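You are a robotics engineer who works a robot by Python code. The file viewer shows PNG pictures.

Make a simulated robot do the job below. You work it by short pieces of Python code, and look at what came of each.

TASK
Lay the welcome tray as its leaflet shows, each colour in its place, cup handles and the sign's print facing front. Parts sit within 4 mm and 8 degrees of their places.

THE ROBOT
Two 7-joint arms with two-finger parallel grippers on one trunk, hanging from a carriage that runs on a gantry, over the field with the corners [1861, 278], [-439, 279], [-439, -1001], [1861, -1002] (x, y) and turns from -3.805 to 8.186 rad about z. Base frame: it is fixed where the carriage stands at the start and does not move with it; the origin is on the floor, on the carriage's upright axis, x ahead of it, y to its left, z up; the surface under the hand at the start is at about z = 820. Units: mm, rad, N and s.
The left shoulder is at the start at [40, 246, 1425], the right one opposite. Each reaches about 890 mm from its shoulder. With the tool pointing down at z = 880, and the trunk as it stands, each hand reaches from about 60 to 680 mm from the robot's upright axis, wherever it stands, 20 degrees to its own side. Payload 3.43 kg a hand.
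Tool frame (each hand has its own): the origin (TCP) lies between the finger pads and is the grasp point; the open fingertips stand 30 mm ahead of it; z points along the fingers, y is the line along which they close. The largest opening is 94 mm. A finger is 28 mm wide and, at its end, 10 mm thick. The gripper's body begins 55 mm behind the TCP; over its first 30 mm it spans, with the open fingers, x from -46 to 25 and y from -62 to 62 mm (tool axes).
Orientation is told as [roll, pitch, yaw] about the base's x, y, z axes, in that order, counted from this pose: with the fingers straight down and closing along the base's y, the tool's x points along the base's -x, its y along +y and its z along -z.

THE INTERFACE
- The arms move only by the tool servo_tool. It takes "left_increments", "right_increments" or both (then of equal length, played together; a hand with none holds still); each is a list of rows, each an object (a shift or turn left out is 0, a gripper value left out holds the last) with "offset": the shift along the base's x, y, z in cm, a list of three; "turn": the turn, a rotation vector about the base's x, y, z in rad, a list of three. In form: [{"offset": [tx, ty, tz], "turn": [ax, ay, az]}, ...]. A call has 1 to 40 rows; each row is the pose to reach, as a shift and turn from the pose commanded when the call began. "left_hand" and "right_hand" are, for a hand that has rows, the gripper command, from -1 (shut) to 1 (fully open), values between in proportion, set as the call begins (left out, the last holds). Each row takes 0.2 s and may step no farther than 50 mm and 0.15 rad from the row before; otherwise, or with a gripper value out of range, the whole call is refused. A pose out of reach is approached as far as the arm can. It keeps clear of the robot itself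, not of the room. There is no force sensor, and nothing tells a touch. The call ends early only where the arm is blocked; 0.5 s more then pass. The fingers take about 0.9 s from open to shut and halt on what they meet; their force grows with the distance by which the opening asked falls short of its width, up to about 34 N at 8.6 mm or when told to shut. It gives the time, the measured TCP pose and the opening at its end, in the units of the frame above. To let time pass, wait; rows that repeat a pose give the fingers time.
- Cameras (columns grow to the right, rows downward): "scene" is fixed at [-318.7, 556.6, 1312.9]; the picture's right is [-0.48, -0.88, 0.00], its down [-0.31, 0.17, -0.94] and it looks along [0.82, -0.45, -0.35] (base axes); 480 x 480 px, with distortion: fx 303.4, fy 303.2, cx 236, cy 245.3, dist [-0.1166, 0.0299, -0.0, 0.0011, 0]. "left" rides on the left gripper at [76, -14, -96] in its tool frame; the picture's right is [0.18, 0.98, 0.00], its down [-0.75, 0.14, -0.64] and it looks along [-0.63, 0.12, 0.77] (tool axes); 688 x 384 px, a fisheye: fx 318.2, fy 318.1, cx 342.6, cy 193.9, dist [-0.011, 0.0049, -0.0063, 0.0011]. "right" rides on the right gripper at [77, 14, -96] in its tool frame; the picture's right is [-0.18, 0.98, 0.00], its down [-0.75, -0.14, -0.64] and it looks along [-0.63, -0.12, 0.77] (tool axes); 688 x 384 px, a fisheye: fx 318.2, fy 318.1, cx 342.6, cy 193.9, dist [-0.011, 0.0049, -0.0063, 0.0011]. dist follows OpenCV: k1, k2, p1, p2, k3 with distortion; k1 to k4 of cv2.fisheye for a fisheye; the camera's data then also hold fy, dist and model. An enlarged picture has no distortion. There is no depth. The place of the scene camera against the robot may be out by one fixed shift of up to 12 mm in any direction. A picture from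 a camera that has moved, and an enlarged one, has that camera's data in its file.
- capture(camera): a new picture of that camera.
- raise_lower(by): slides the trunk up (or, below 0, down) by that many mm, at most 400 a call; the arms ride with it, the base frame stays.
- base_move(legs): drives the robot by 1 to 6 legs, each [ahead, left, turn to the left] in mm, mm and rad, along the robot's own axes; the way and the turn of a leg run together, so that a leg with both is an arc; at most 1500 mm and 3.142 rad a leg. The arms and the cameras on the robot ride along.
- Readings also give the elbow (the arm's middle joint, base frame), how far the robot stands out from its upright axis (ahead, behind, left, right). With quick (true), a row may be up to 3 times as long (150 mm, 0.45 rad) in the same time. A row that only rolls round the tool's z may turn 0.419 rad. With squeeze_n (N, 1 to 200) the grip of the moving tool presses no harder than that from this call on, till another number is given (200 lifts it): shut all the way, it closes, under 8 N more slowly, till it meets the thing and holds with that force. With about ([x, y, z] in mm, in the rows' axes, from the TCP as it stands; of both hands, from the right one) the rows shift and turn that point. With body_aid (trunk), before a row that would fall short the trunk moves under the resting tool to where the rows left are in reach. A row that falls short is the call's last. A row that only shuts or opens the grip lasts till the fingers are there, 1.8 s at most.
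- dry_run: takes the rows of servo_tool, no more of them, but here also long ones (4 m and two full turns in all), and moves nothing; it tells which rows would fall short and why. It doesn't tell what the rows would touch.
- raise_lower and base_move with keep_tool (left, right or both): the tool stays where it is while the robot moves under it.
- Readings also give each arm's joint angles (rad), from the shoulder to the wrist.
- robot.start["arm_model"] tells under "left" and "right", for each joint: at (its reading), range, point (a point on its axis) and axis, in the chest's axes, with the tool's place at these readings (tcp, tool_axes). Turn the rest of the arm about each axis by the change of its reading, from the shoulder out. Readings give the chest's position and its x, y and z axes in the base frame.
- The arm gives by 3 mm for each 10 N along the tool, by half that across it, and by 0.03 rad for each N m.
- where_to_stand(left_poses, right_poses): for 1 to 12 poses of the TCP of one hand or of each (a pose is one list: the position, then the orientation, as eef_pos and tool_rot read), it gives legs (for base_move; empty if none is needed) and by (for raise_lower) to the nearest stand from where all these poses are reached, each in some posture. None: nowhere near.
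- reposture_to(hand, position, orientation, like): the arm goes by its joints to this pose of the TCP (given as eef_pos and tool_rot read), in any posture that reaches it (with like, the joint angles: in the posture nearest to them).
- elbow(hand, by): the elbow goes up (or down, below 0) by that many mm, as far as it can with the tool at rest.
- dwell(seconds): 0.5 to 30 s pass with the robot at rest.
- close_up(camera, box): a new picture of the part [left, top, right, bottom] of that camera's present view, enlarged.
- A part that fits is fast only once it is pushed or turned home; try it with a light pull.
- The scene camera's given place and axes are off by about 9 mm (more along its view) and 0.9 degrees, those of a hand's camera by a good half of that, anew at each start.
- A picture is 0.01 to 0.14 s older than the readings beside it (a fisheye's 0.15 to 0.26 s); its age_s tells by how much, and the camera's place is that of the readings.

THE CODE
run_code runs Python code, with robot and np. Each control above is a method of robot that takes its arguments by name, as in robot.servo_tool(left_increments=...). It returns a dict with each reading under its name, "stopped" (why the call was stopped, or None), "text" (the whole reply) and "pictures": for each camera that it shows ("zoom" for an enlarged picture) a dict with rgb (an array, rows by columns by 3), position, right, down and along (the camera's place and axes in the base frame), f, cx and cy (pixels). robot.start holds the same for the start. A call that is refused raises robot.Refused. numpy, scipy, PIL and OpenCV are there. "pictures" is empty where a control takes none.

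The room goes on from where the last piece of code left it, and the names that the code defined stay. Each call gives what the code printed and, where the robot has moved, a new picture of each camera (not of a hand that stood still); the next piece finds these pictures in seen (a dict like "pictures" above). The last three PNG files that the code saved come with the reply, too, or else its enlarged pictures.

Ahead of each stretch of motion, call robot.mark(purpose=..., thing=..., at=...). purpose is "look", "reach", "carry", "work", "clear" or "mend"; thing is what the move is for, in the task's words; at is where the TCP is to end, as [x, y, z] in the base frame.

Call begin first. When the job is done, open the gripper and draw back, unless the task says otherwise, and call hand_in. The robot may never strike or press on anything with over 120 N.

Request:
begin()

```text
The code runs in /workdir/runs/start0.
time: 0.0
left_eef_pos: [631.0, 113.2, 1125.3]
left_tool_rot: [0.0, 0.001, -0.002]
left_finger_gap: 94.0
left_joint angles: [0.771, -0.188, -0.059, 1.175, -0.239, -1.97, 0.396]
left_elbow: [292.5, 180.6, 1206.9]
right_eef_pos: [463.3, -415.6, 1177.0]
right_tool_rot: [0.001, 0.001, 0.001]
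right_finger_gap: 94.0
right_joint angles: [-0.733, 2.278, 0.384, 1.831, -0.981, 0.37, 2.335]
right_elbow: [213.9, -495.3, 1572.8]
trunk travel left (down, up): [-658.0, 123.0]
robot x, y, heading: [-1.5, 1.1, 0.001]
stands out: [682.0, 94.0, 313.0, 580.0]
chest position: [0.5, 0.3, 1424.3]
chest axes: [[1.0, 0.0, 0.0], [0.0, 1.0, 0.0], [0.0, 0.0, 1.0]]
at 0 s; pictures: scene, right, left
```

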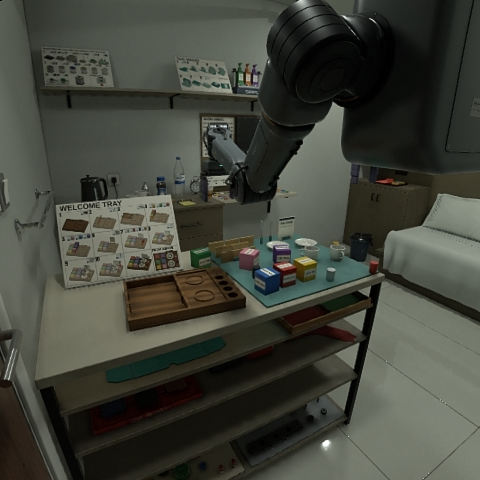

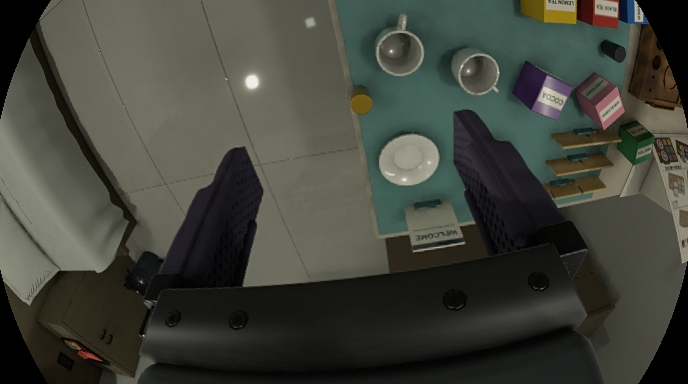

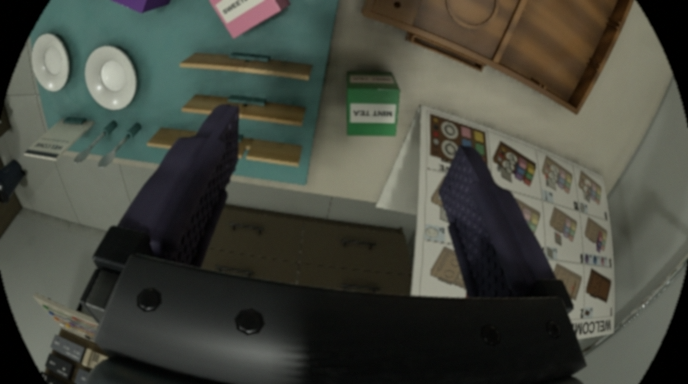

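```python
print(robot.start.keys())
for k,v in robot.start['pictures'].items():
    print(k,{a:b for a,b in v.items() if a!='rgb'})
r=robot.close_up(camera='scene',box=[50,180,190,300])
print(r['text'])
r=robot.close_up(camera='scene',box=[110,240,260,340])
r=robot.close_up(camera='scene',box=[190,200,390,320])
```

```text
dict_keys(['stopped', 'text', 'time', 'left_eef_pos', 'left_tool_rot', 'left_finger_gap', 'left_joint angles', 'left_elbow', 'right_eef_pos', 'right_tool_rot', 'right_finger_gap', 'right_joint angles', 'right_elbow', 'trunk travel left (down, up)', 'robot x, y, heading', 'stands out', 'chest position', 'chest axes', 'pictures', 'arm_model'])
scene {'position': array([-318.7,  556.6, 1312.9]), 'right': array([-0.4777, -0.8785,  0.    ]), 'down': array([-0.3073,  0.1671, -0.9368]), 'along': array([ 0.823 , -0.4475, -0.3498]), 'f': 303.4, 'cx': 236.0, 'cy': 245.3, 'fy': 303.2, 'dist': array([-0.1166,  0.0299, -0.    ,  0.0011,  0.    ]), 'model': 'radial', 'age_s': 0.057}
right {'position': array([ 387.6, -401.1, 1273.3]), 'right': array([1.838e-01, 9.829e-01, 8.000e-04]), 'down': array([ 0.7534, -0.1415,  0.6421]), 'along': array([ 0.6312, -0.1175, -0.7666]), 'f': 318.2, 'cx': 342.6, 'cy': 193.9, 'fy': 318.1, 'dist': array([-0.011 ,  0.0049, -0.0063,  0.0011]), 'model': 'fisheye', 'age_s': 0.243}
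left {'position': array([ 555.9,   97.8, 1221.8]), 'right': array([-0.1838,  0.983 , -0.001 ]), 'down': array([0.7528, 0.1414, 0.6428]), 'along': array([ 0.6321,  0.1174, -0.766 ]), 'f': 318.2, 'cx': 342.6, 'cy': 193.9, 'fy': 318.1, 'dist': array([-0.011 ,  0.0049, -0.0063,  0.0011]), 'model': 'fisheye', 'age_s': 0.232}
3.21 times; it has an f, cx and cy of its own
at 0 s; pictures: 002_zoom.png, 003_zoom.png, 004_zoom.png
```

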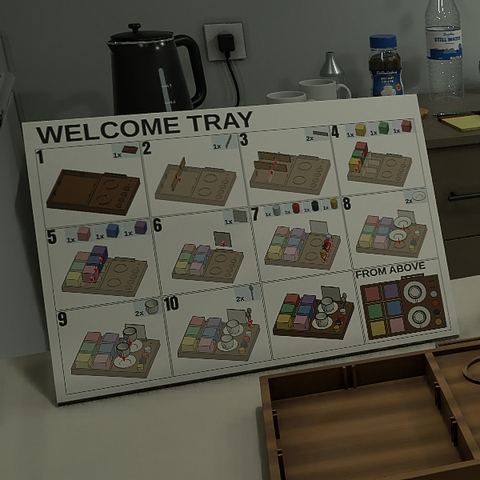

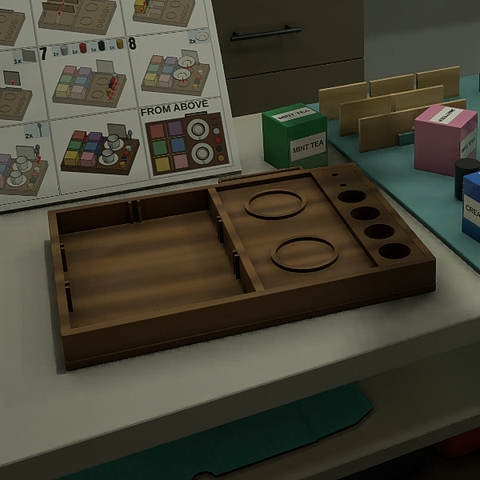

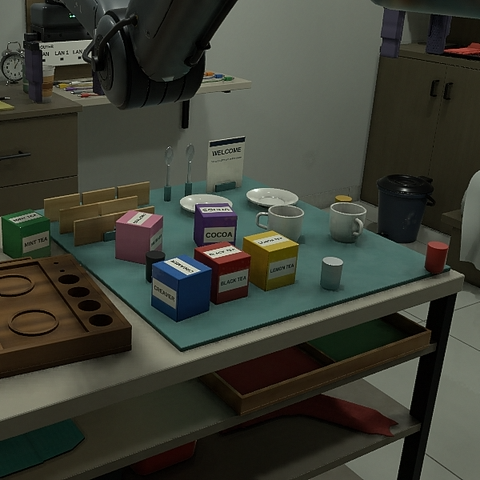

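```python
from PIL import Image
import cv2
def zoom(cam,box,name=None,scale=2):
    r=robot.close_up(camera=cam,box=box)
    p=r['pictures']['zoom']
    if name:
        im=Image.fromarray(p['rgb'].astype('uint8'))
        im=im.resize((int(im.width*scale),int(im.height*scale)),Image.LANCZOS); im.save(name)
    return p
z=zoom('scene',[55,205,125,260],'a.png')
print(z['rgb'].shape, z['f'])
z=zoom('scene',[112,200,182,255],'b.png')
z=zoom('scene',[115,235,185,290],'c.png')
```

```text
(480, 480, 3) 1902.9
at 0 s; pictures: a.png, b.png, c.png
```

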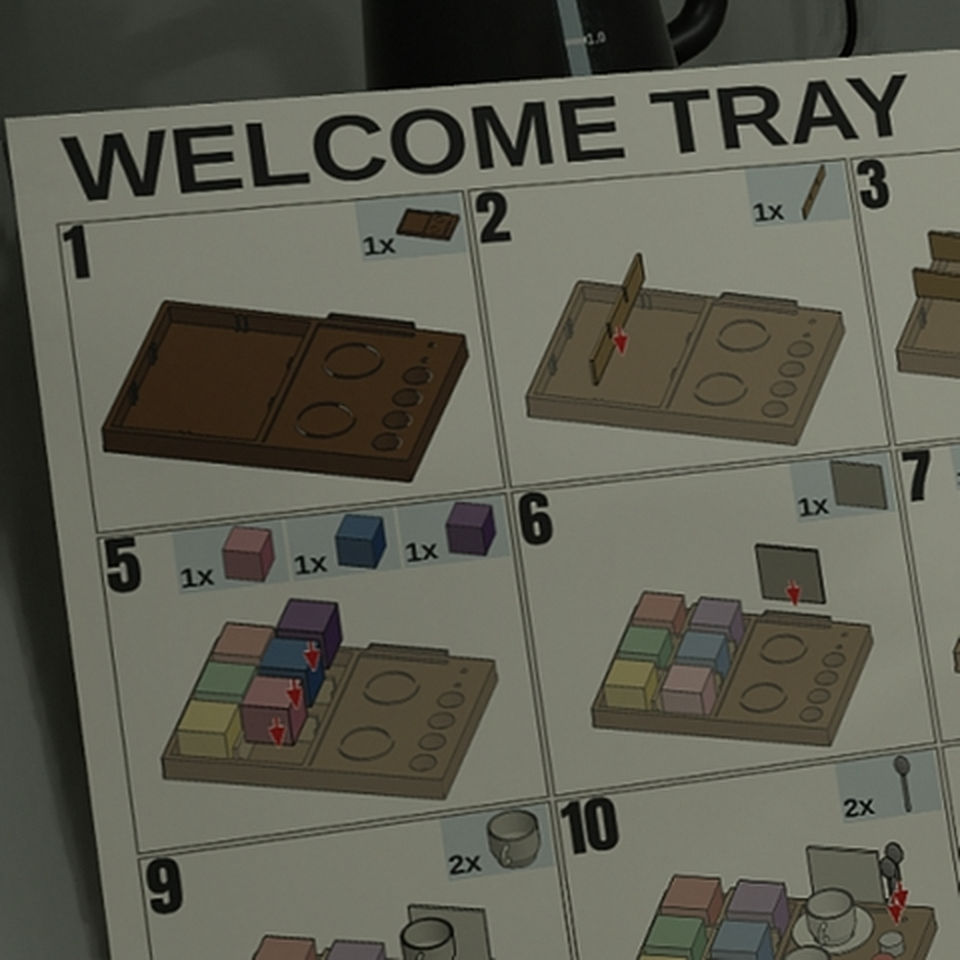

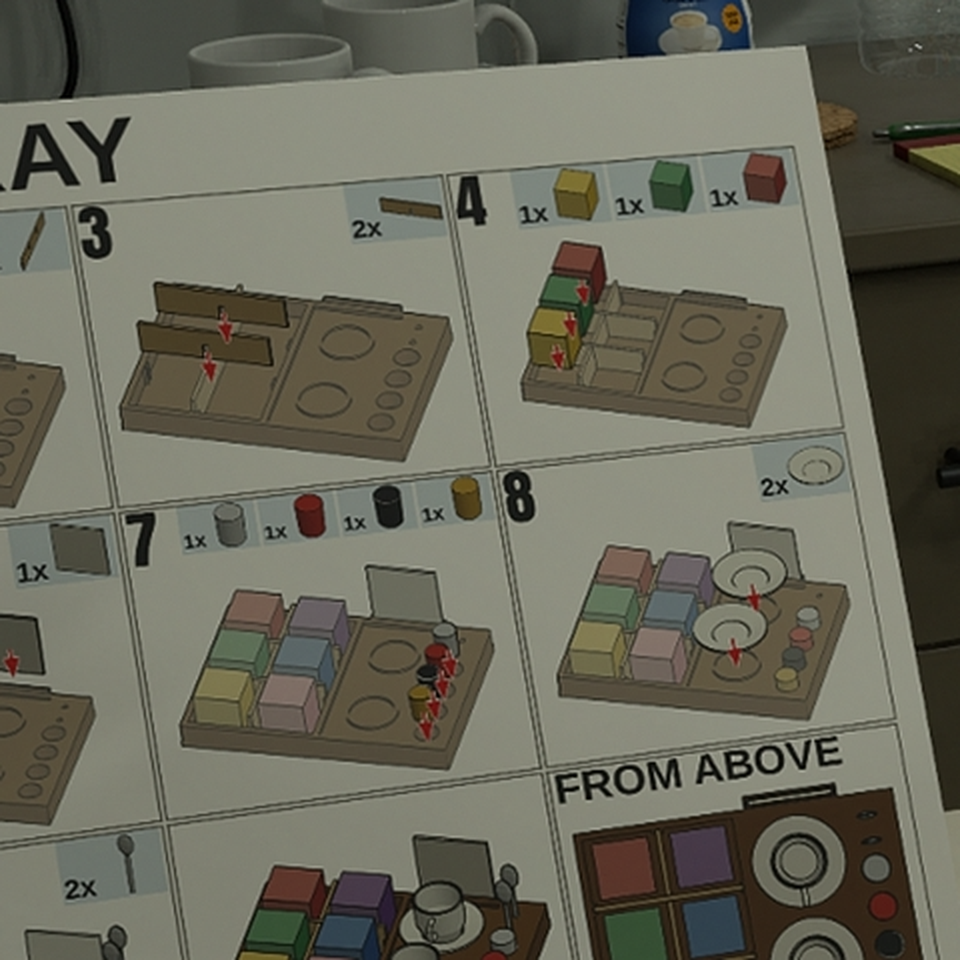

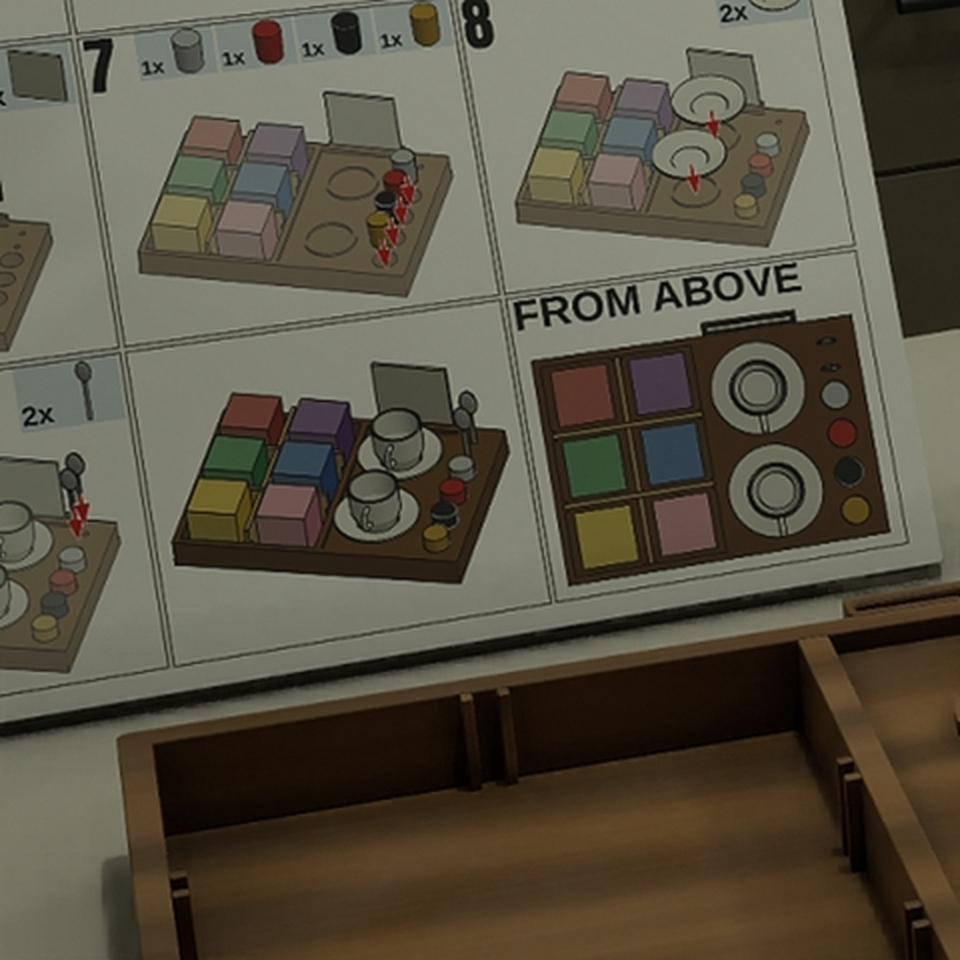

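```python
z=zoom('scene',[58,250,128,295],'a.png')
z=zoom('scene',[148,245,183,280],'b.png')
z=zoom('scene',[120,247,155,282],'c.png')
```

```text
at 0 s; pictures: a.png, b.png, c.png
```

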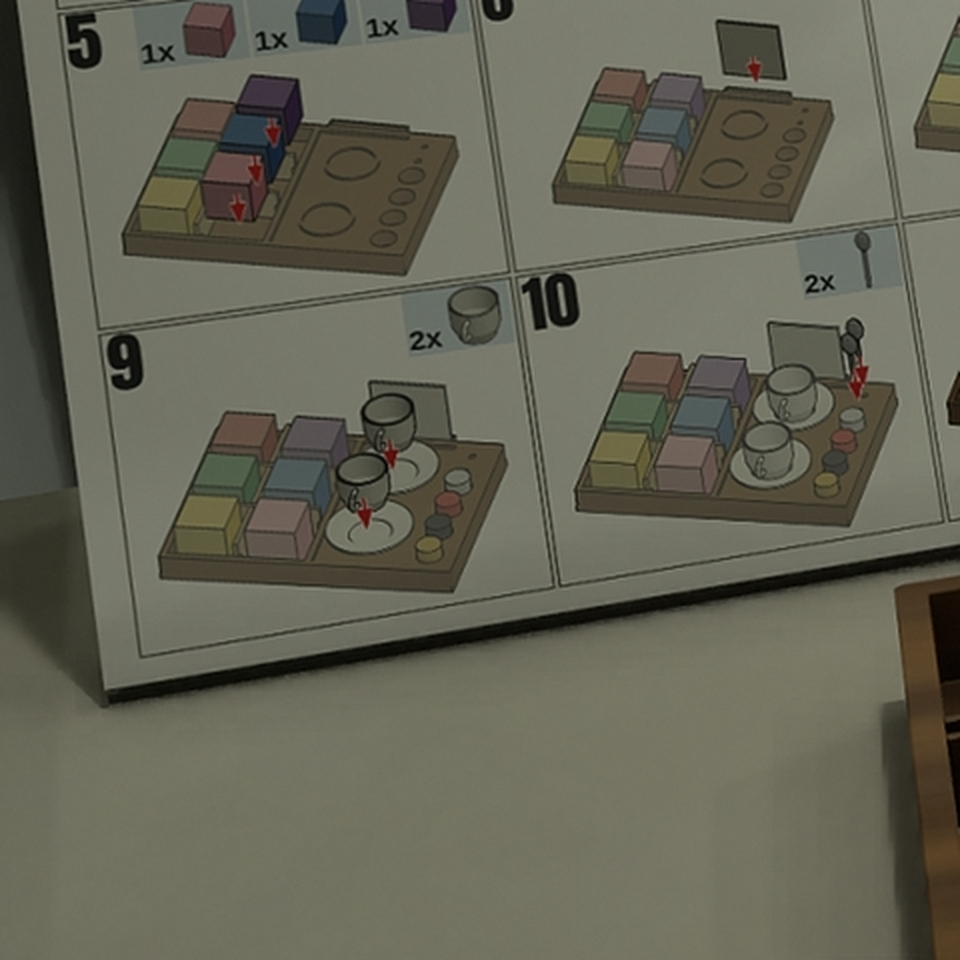

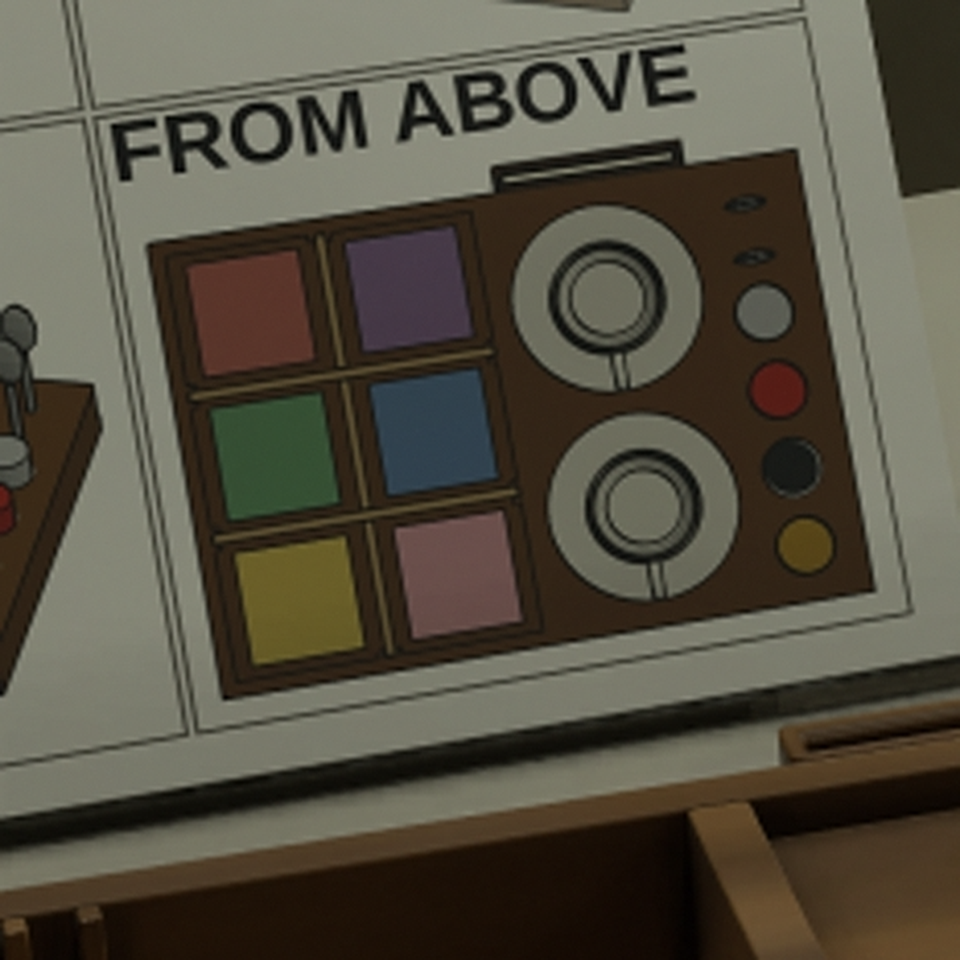

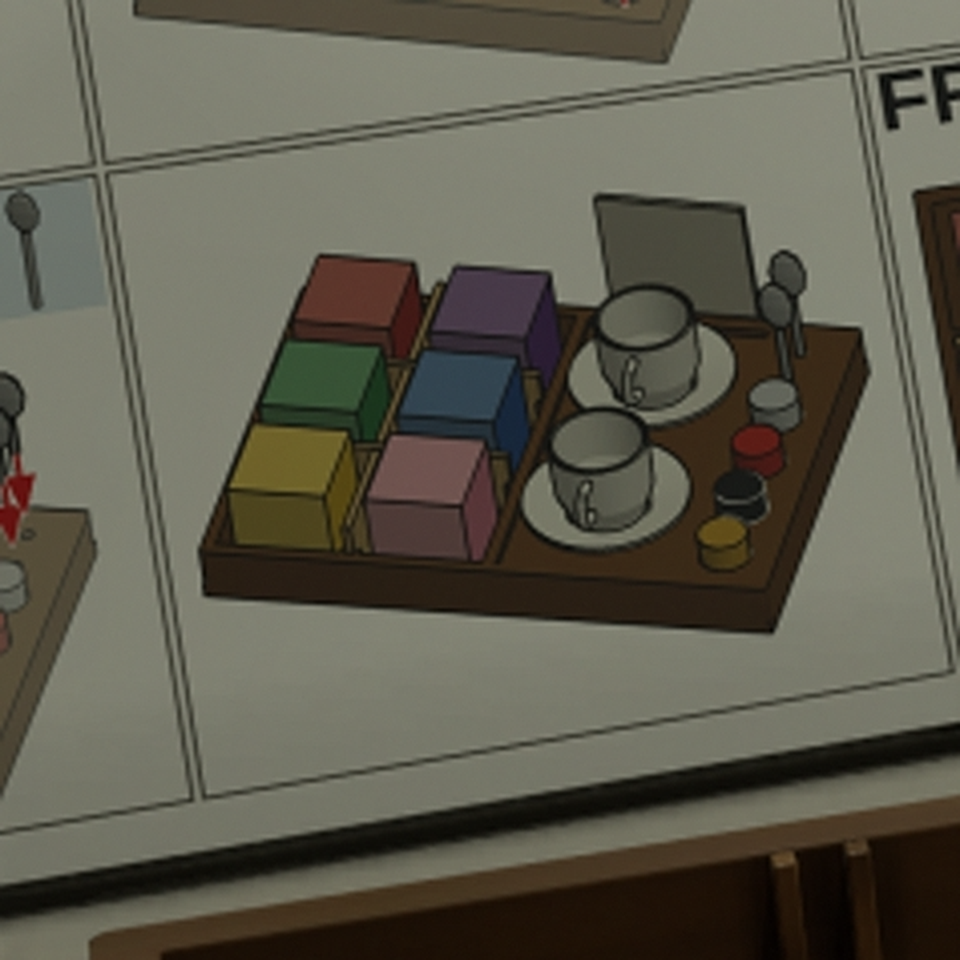

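```python
z=zoom('scene',[185,215,265,295],'a.png')
z=zoom('scene',[245,205,325,285],'b.png')
z=zoom('scene',[300,215,385,300],'c.png')
```

```text
at 0 s; pictures: a.png, b.png, c.png
```

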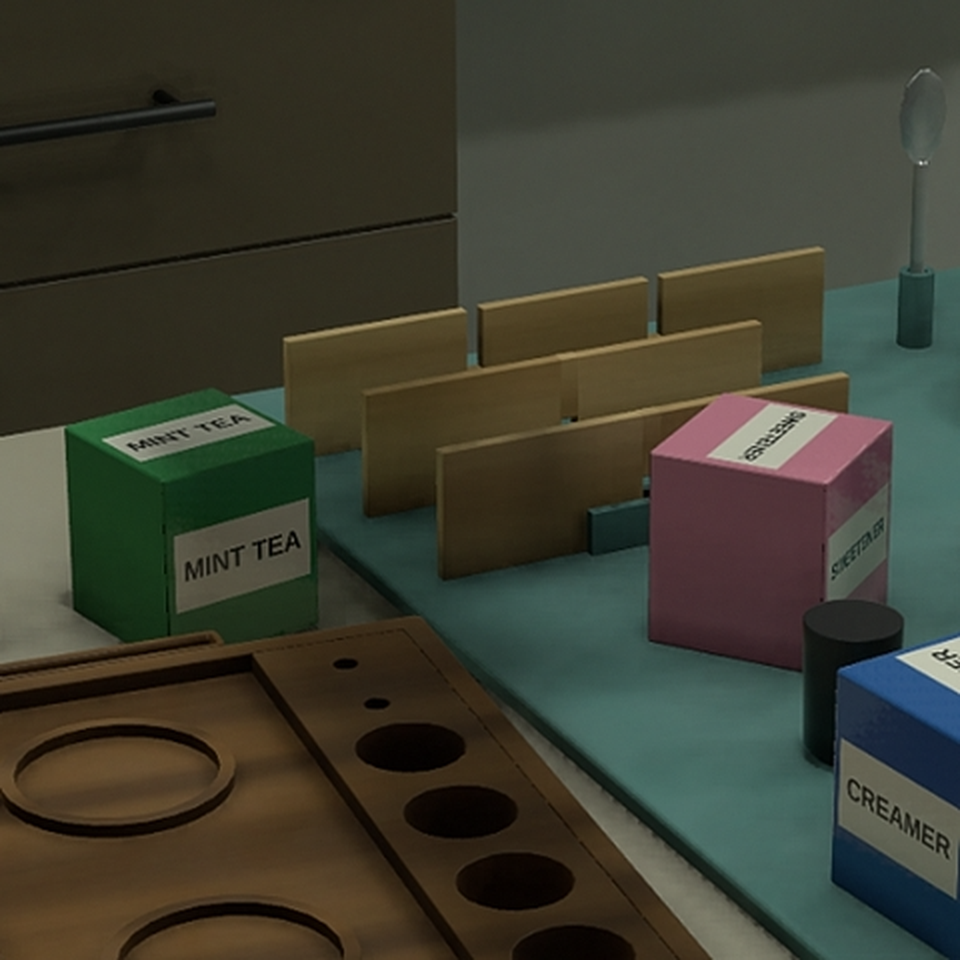

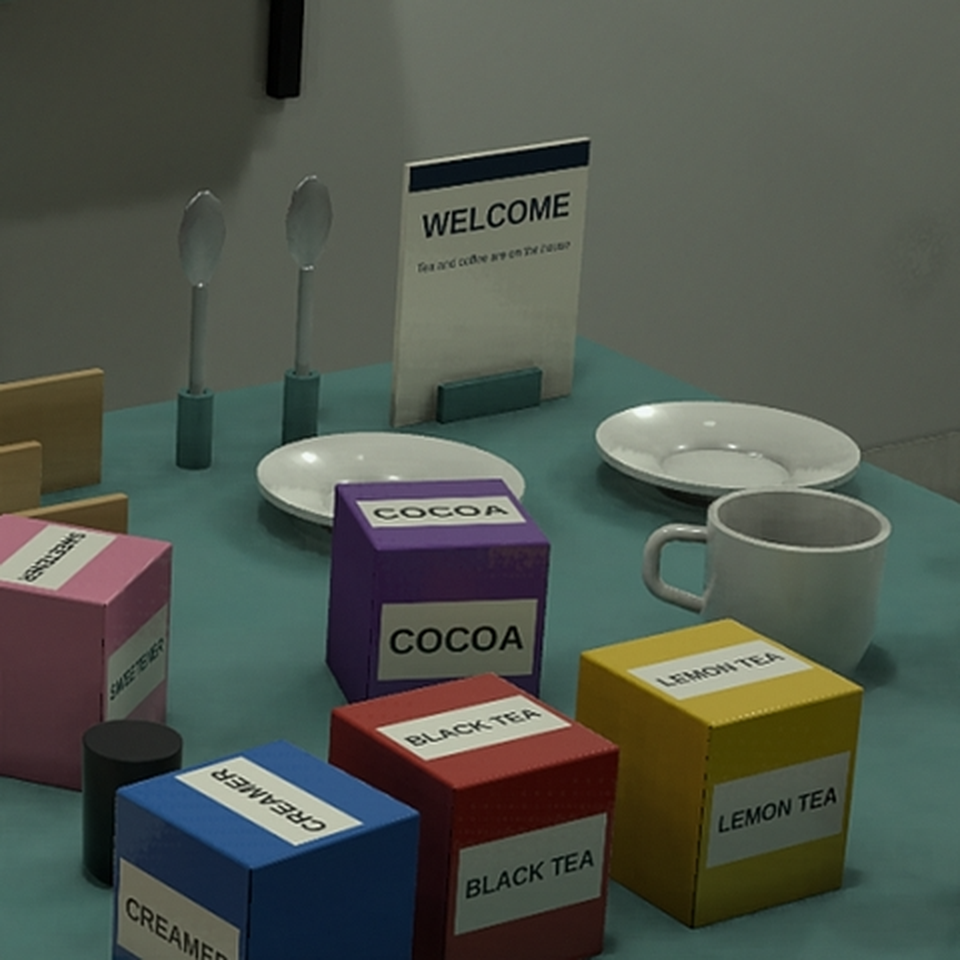

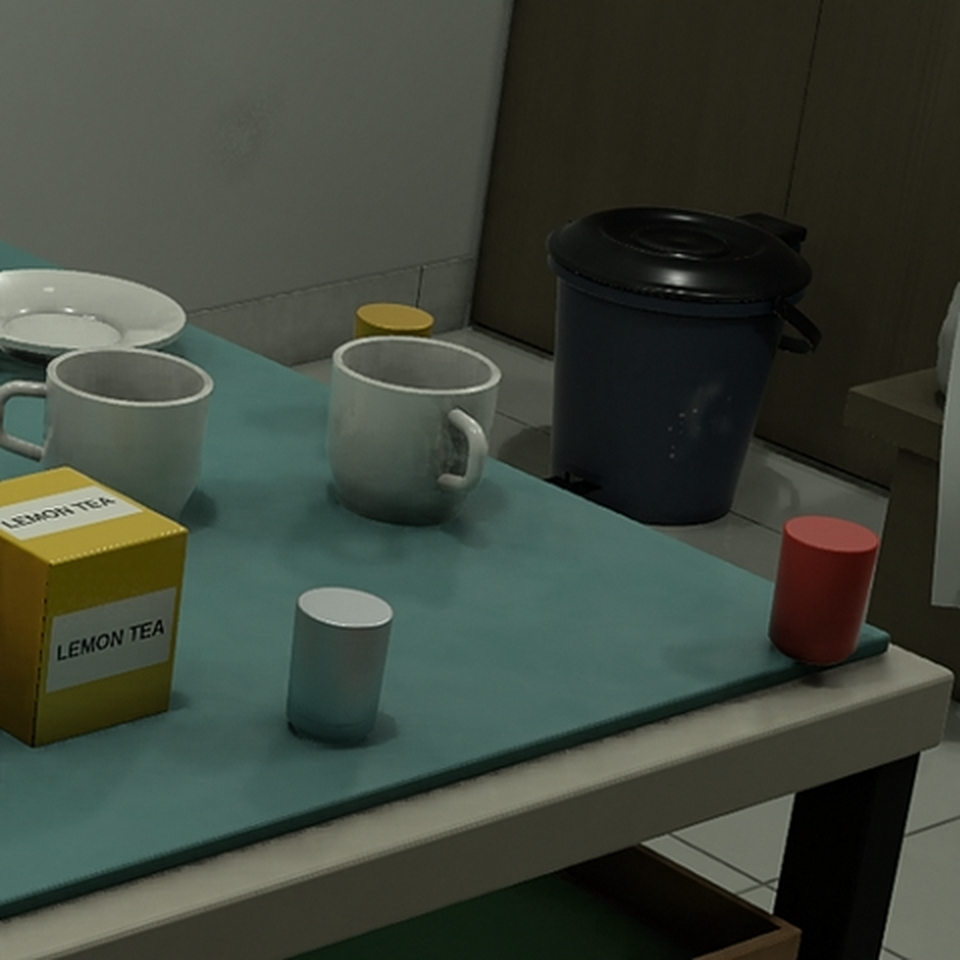

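```python
import pickle, os
from scipy.spatial.transform import Rotation as Rot
def ray(p,u,v):
    x=(u-p['cx'])/p['f']; y=(v-p['cy'])/p.get('fy',p['f'])
    m=p.get('model')
    if m=='fisheye':
        td=np.hypot(x,y); k=p['dist']; t=td
        for _ in range(20):
            t2=t*t; t=td/(1+k[0]*t2+k[1]*t2**2+k[2]*t2**3+k[3]*t2**4)
        s=np.sin(t)/max(td,1e-12); d=np.array([x*s,y*s,np.cos(t)])
    elif m=='radial':
        q=cv2.undistortPoints(np.array([[[u,v]]],float),np.array([[p['f'],0,p['cx']],[0,p['fy'],p['cy']],[0,0,1]]),np.array(p['dist']))[0,0]
        d=np.array([q[0],q[1],1.])
    else: d=np.array([x,y,1.])
    w=d[0]*np.array(p['right'])+d[1]*np.array(p['down'])+d[2]*np.array(p['along'])
    return w/np.linalg.norm(w)
def onz(p,u,v,z):
    d=ray(p,u,v); o=np.array(p['position']); return o+d*(z-o[2])/d[2]
def proj(p,X):
    X=np.atleast_2d(np.array(X,float))-np.array(p['position'])
    c=np.stack([X@p['right'],X@p['down'],X@p['along']],1)
    m=p.get('model')
    if m=='fisheye':
        r=np.hypot(c[:,0],c[:,1]); t=np.arctan2(r,c[:,2]); k=p['dist']; t2=t*t
        td=t*(1+k[0]*t2+k[1]*t2**2+k[2]*t2**3+k[3]*t2**4); x=c[:,0]*td/r; y=c[:,1]*td/r
    else:
        x=c[:,0]/c[:,2]; y=c[:,1]/c[:,2]
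        if m=='radial':
            k=p['dist']; r2=x*x+y*y; f=1+k[0]*r2+k[1]*r2*r2
            x,y=x*f+2*k[2]*x*y+k[3]*(r2+2*x*x), y*f+k[2]*(r2+2*y*y)+2*k[3]*x*y
    return np.stack([p['cx']+p['f']*x,p['cy']+p.get('fy',p['f'])*y],1)
Z={}
Z['L0a']=zoom('left',[330,0,650,150],'a.png',2)
Z['L0b']=zoom('left',[130,30,330,190],'b.png',2)
Z['R0a']=zoom('right',[340,0,688,260],'c.png',2)
for k,v in Z.items(): print(k,v['rgb'].shape,{a:b for a,b in v.items() if a!='rgb'})
print(robot.start['arm_model'])
```

```text
L0a (688, 688, 3) {'position': array([ 555.9,   97.8, 1221.8]), 'right': array([-0.1838,  0.983 , -0.001 ]), 'down': array([0.7528, 0.1414, 0.6428]), 'along': array([ 0.6321,  0.1174, -0.766 ]), 'f': 314.1, 'cx': 14.2, 'cy': 673.5, 'age_s': 0.232}
L0b (688, 688, 3) {'position': array([ 555.9,   97.8, 1221.8]), 'right': array([-0.1838,  0.983 , -0.001 ]), 'down': array([0.7528, 0.1414, 0.6428]), 'along': array([ 0.6321,  0.1174, -0.766 ]), 'f': 798.3, 'cx': 719.6, 'cy': 626.2, 'age_s': 0.232}
R0a (688, 688, 3) {'position': array([ 387.6, -401.1, 1273.3]), 'right': array([1.838e-01, 9.829e-01, 8.000e-04]), 'down': array([ 0.7534, -0.1415,  0.6421]), 'along': array([ 0.6312, -0.1175, -0.7666]), 'f': 160.4, 'cx': 343.9, 'cy': 343.9, 'age_s': 0.243}
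{'left': {'at': [0.77161, -0.18815, -0.05952, 1.17443, -0.23981, -1.96995, 0.39602], 'range': [[-1.15192, 2.96706], [-0.40143, 2.56563], [-2.56563, 2.56563], [0.03491, 2.51327], [-1.46608, 1.46608], [-2.00713, 2.00713], [-3.00197, 3.00197]], 'point': [[40.0, 173.2, 0.0], [40.0, 246.2, 0.0], [109.6, 227.2, -71.6], [294.2, 181.0, -216.5], [565.1, 140.6, -138.5], [631.5, 112.8, -108.1], [631.5, 112.8, -163.1]], 'axis': [[0.0, -1.0, 0.0], [0.7168, 0.0, 0.6973], [-0.685, 0.187, 0.7042], [-0.1729, -0.9806, 0.0923], [-0.3586, 0.1499, 0.9214], [-0.3858, -0.9226, 0.0], [-0.0001, 0.0, 1.0]], 'slides': [False, False, False, False, False, False, False], 'tcp': [631.5, 112.8, -298.1], 'tool_axes': [[-1.0, 0.0, -0.0001], [0.0, 1.0, 0.0], [0.0001, 0.0, -1.0]]}, 'right': {'at': [-0.73374, 2.27713, 0.3845, 1.83015, -0.9807, 0.36949, 2.33595], 'range': [[-1.15192, 2.96706], [-0.40143, 2.56563], [-2.56563, 2.56563], [0.03491, 2.51327], [-1.46608, 1.46608], [-2.00713, 2.00713], [-3.00197, 3.00197]], 'point': [[40.0, -173.2, 0.0], [40.0, -246.2, 0.0], [84.2, -323.5, 49.0], [214.8, -496.3, 150.6], [444.0, -395.5, 15.0], [463.6, -415.9, -57.9], [463.6, -415.9, -112.9]], 'axis': [[0.0, -1.0, 0.0], [-0.7427, 0.0, 0.6696], [0.4346, -0.7607, 0.4821], [0.1936, 0.6017, 0.7749], [0.6457, -0.6728, 0.3611], [0.7215, 0.6924, 0.0001], [0.0001, 0.0001, -1.0]], 'slides': [False, False, False, False, False, False, False], 'tcp': [463.6, -415.8, -247.9], 'tool_axes': [[-1.0, 0.0003, -0.0001], [0.0003, 1.0, 0.0001], [0.0001, 0.0001, -1.0]]}}
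at 0 s; pictures: a.png, b.png, c.png
```

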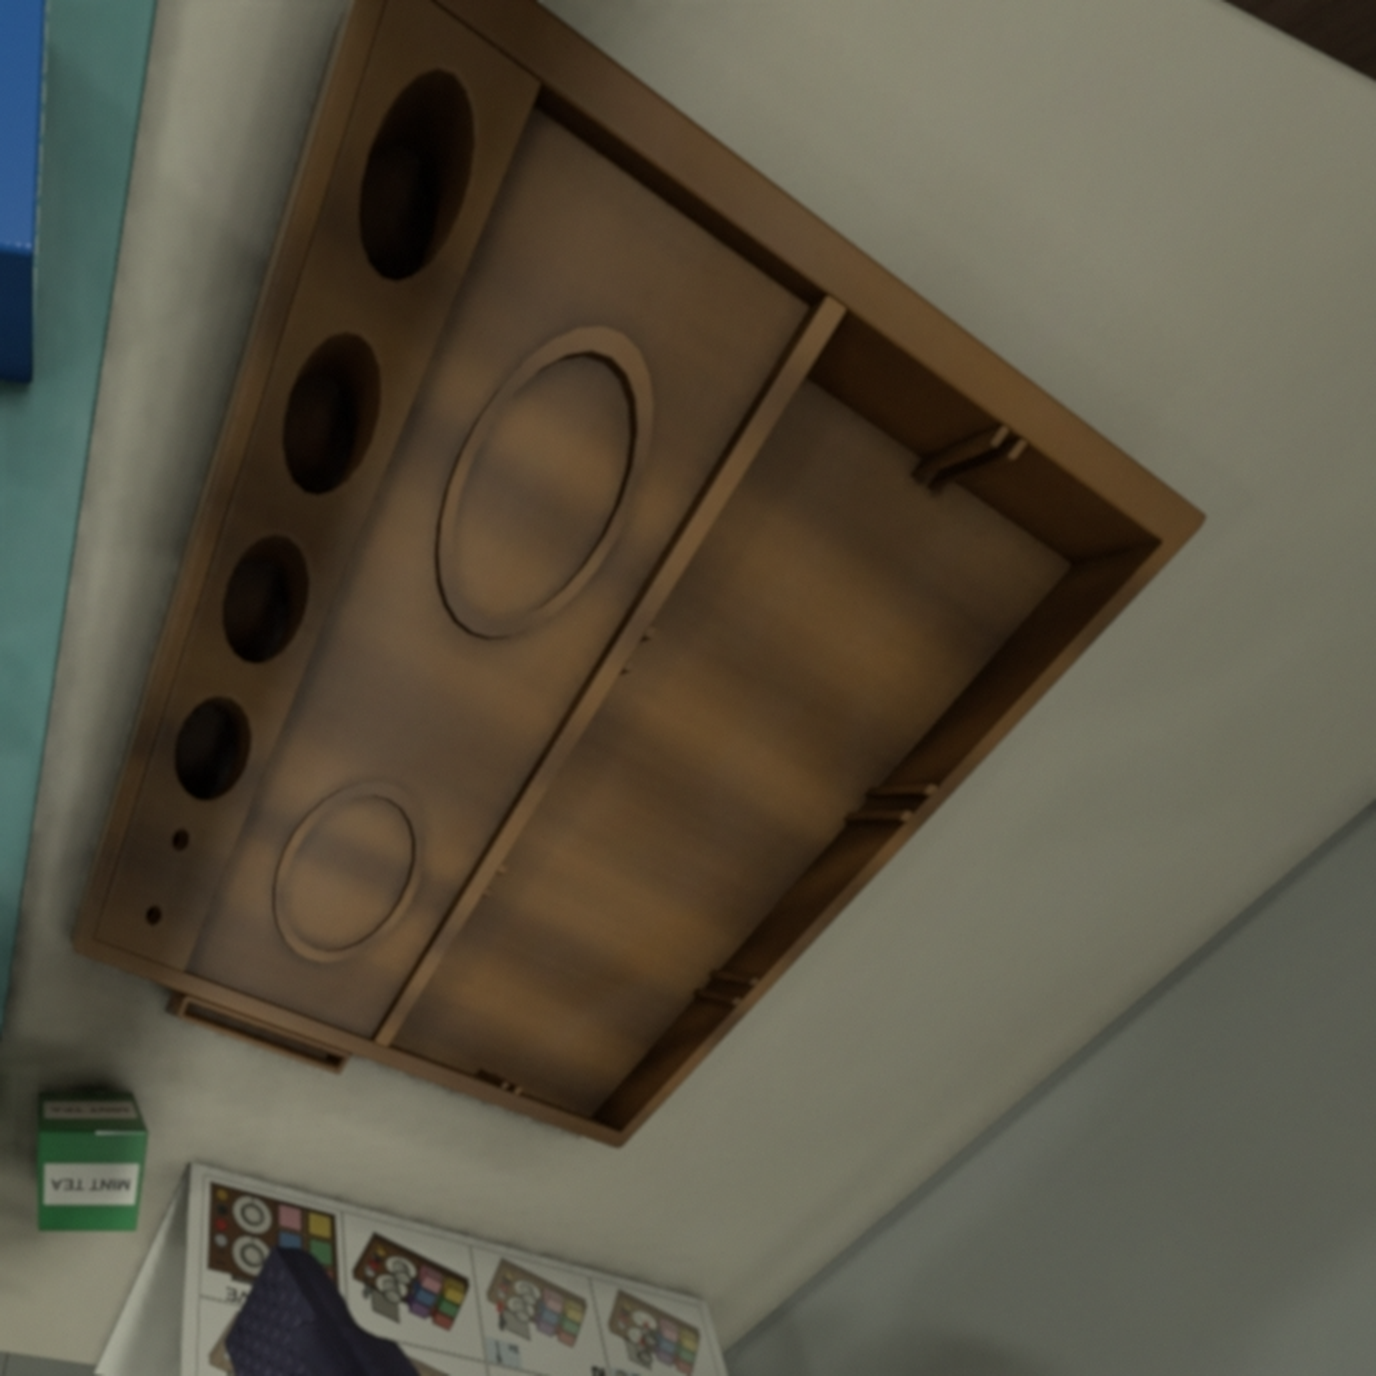

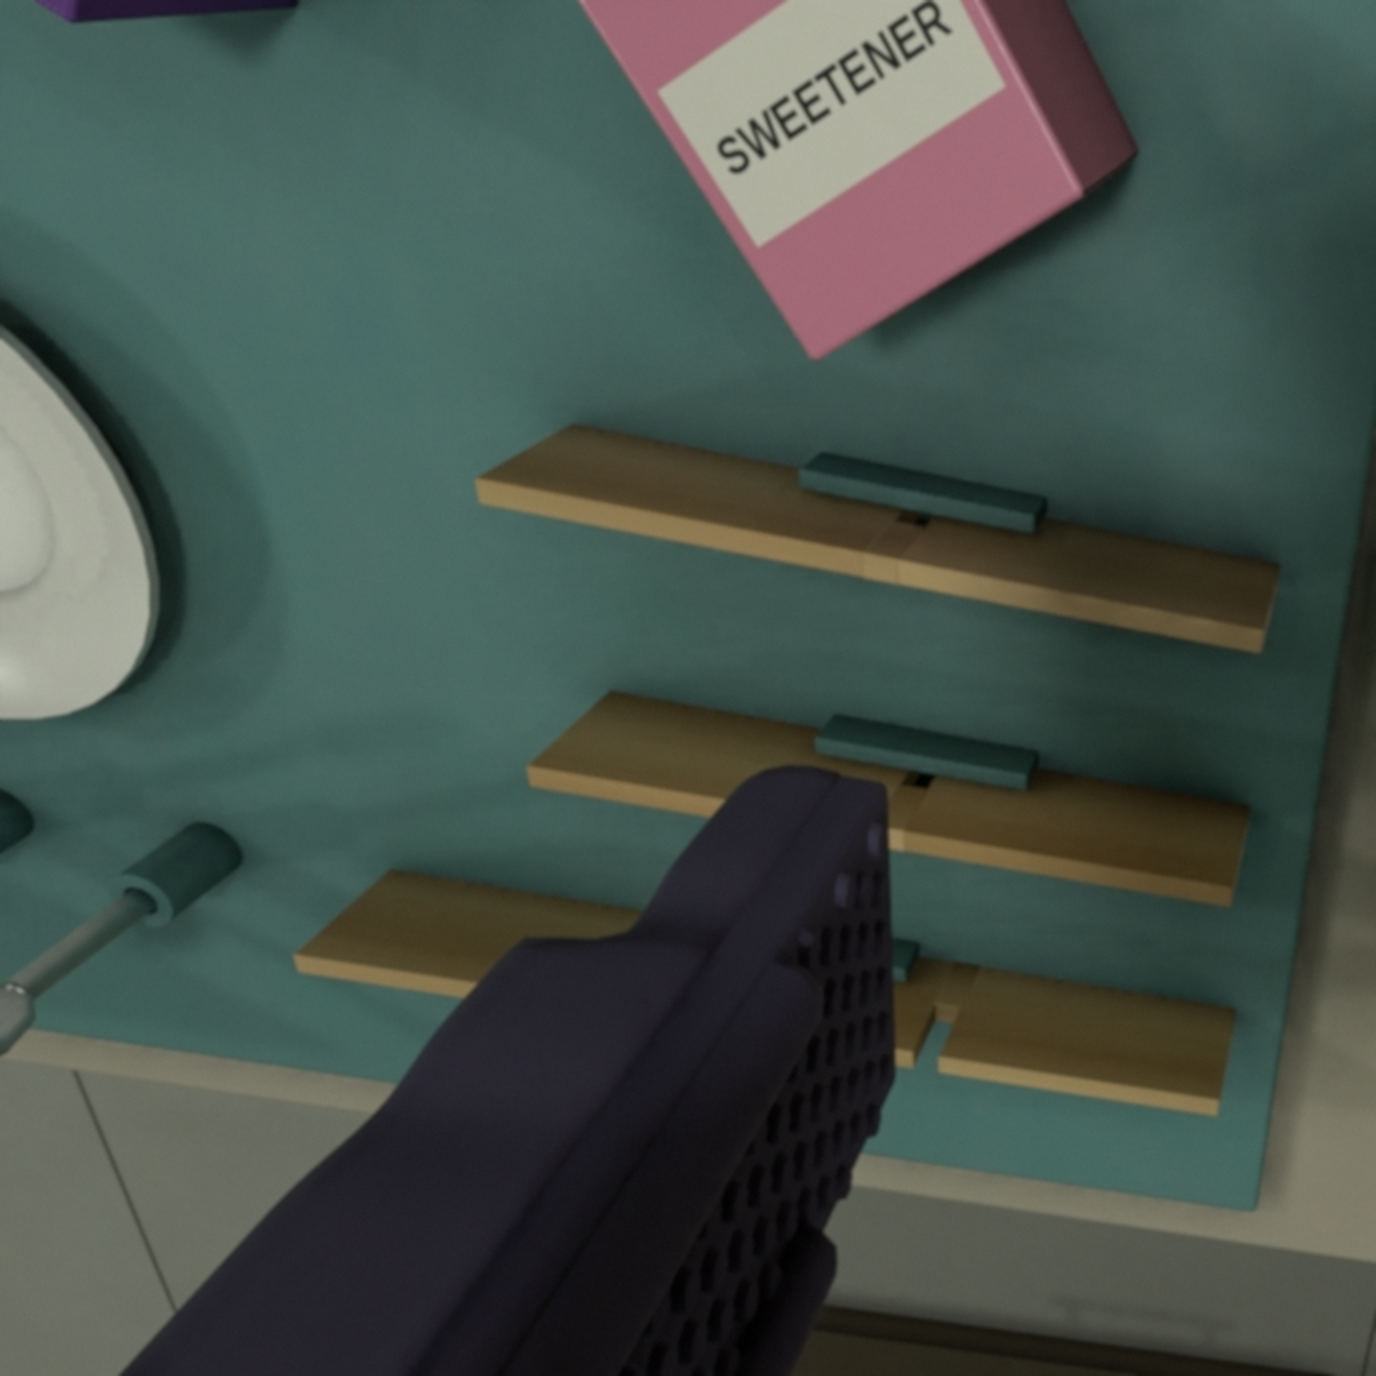

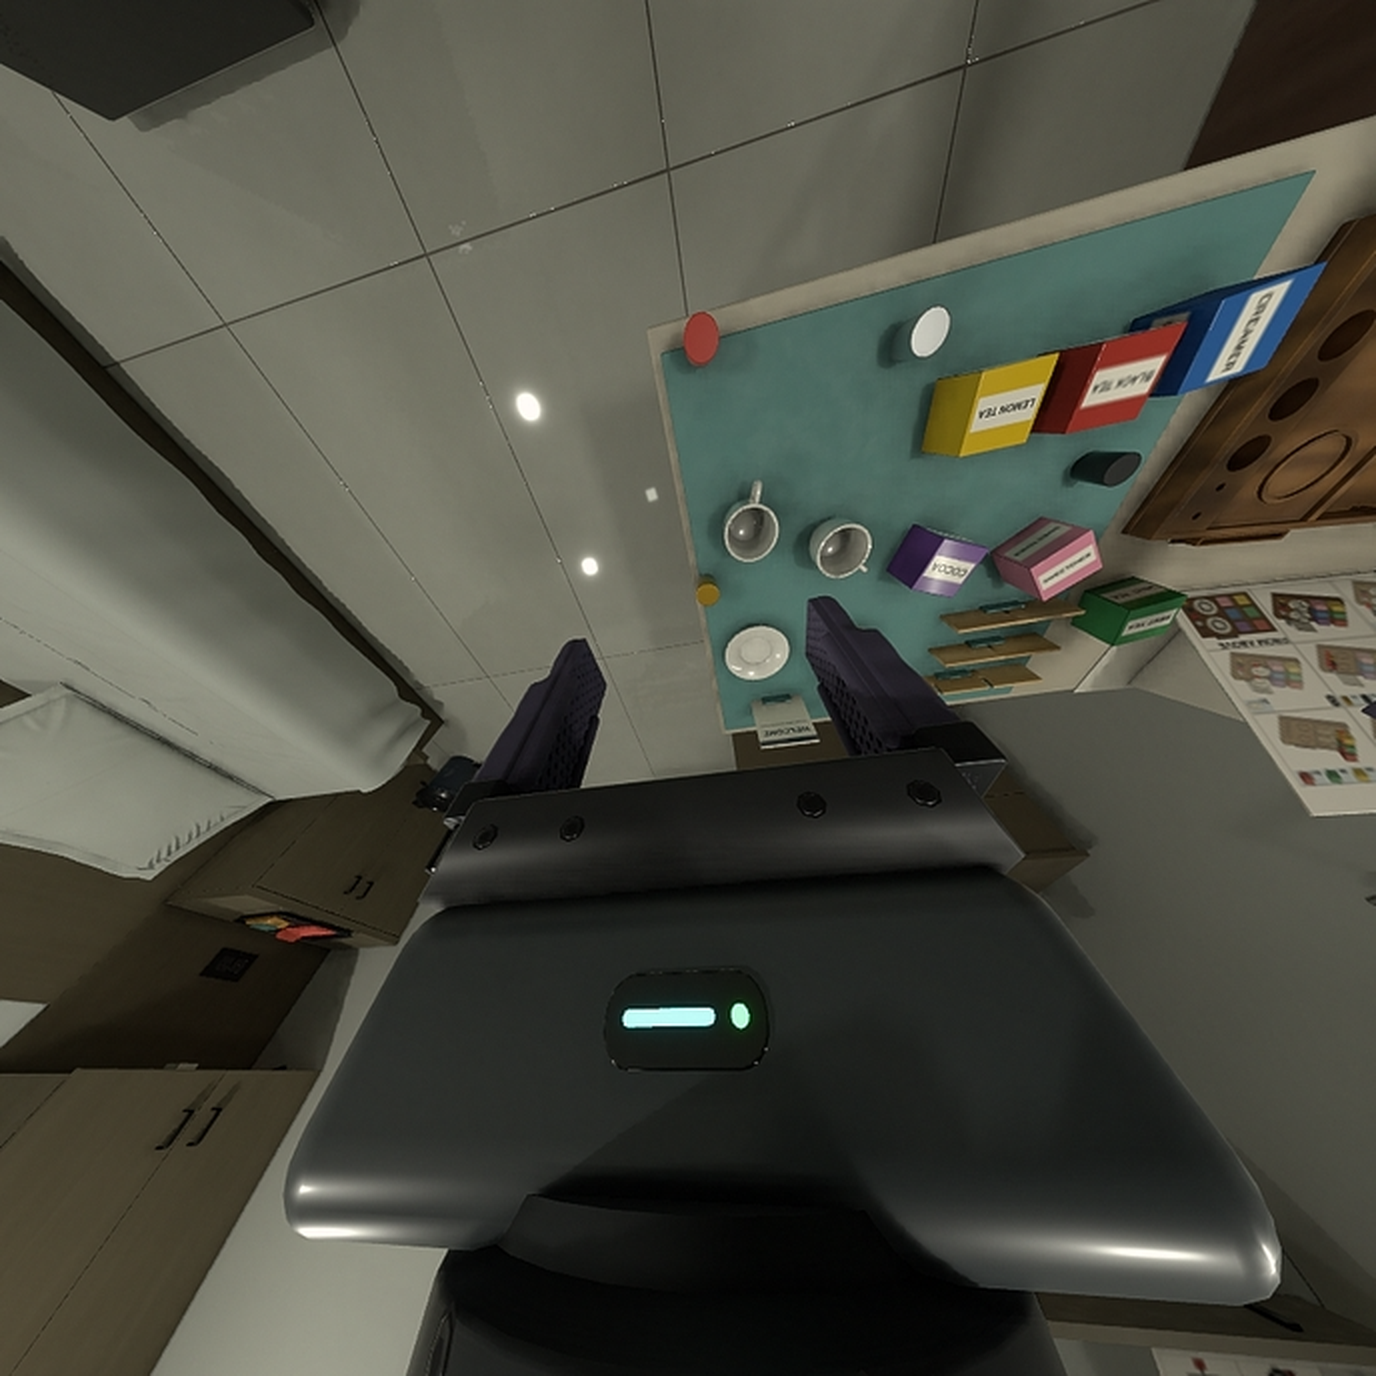

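```python
def tri(obs):
    A=np.zeros((3,3)); b=np.zeros(3); L=[]
    for p,u,v in obs:
        d=ray(p,u,v); o=np.array(p['position']); M=np.eye(3)-np.outer(d,d); A+=M; b+=M@o; L.append((M,o))
    X=np.linalg.solve(A,b)
    return X,[round(float(np.linalg.norm(M@(X-o))),1) for M,o in L]
def ortho(p,x0,x1,y0,y1,z,s=2):
    # up = +x, left = +y
    xs=np.arange(x1,x0,-1/s); ys=np.arange(y1,y0,-1/s)
    XX,YY=np.meshgrid(xs,ys,indexing='ij')
    uv=proj(p,np.stack([XX.ravel(),YY.ravel(),np.full(XX.size,z)],1)).astype('float32')
    im=cv2.remap(p['rgb'].astype('uint8'),uv[:,0].reshape(XX.shape),uv[:,1].reshape(XX.shape),cv2.INTER_CUBIC)
    return im
def grid(im,x0,x1,y0,y1,s,step=50):
    im=np.ascontiguousarray(im)
    for x in np.arange(np.ceil(x0/step)*step,x1,step):
        r=int(round((x1-x)*s)); cv2.line(im,(0,r),(12,r),(255,255,0),1); cv2.putText(im,str(int(x)),(14,r+4),0,0.45,(255,255,0),1)
        for y in np.arange(np.ceil(y0/step)*step,y1,step):
            c=int(round((y1-y)*s)); cv2.drawMarker(im,(c,r),(255,255,0),cv2.MARKER_CROSS,5,1)
    for y in np.arange(np.ceil(y0/step)*step,y1,step):
        c=int(round((y1-y)*s)); cv2.putText(im,str(int(y)),(c-14,14),0,0.45,(255,255,0),1)
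    return im
def save(im,name,scale=1,gain=1):
    im=np.clip(im.astype(float)*gain,0,255).astype('uint8')
    I=Image.fromarray(im)
    if scale!=1: I=I.resize((int(I.width*scale),int(I.height*scale)),Image.LANCZOS)
    I.save(name)
Z['S_tray']=zoom('scene',[118,255,250,335],'a.png',3)
Z['R0b']=zoom('right',[340,0,560,120],'b.png',2)
Z['L0c']=zoom('left',[20,0,330,170],'c.png',2)
```

```text
at 0 s; pictures: a.png, b.png, c.png
```

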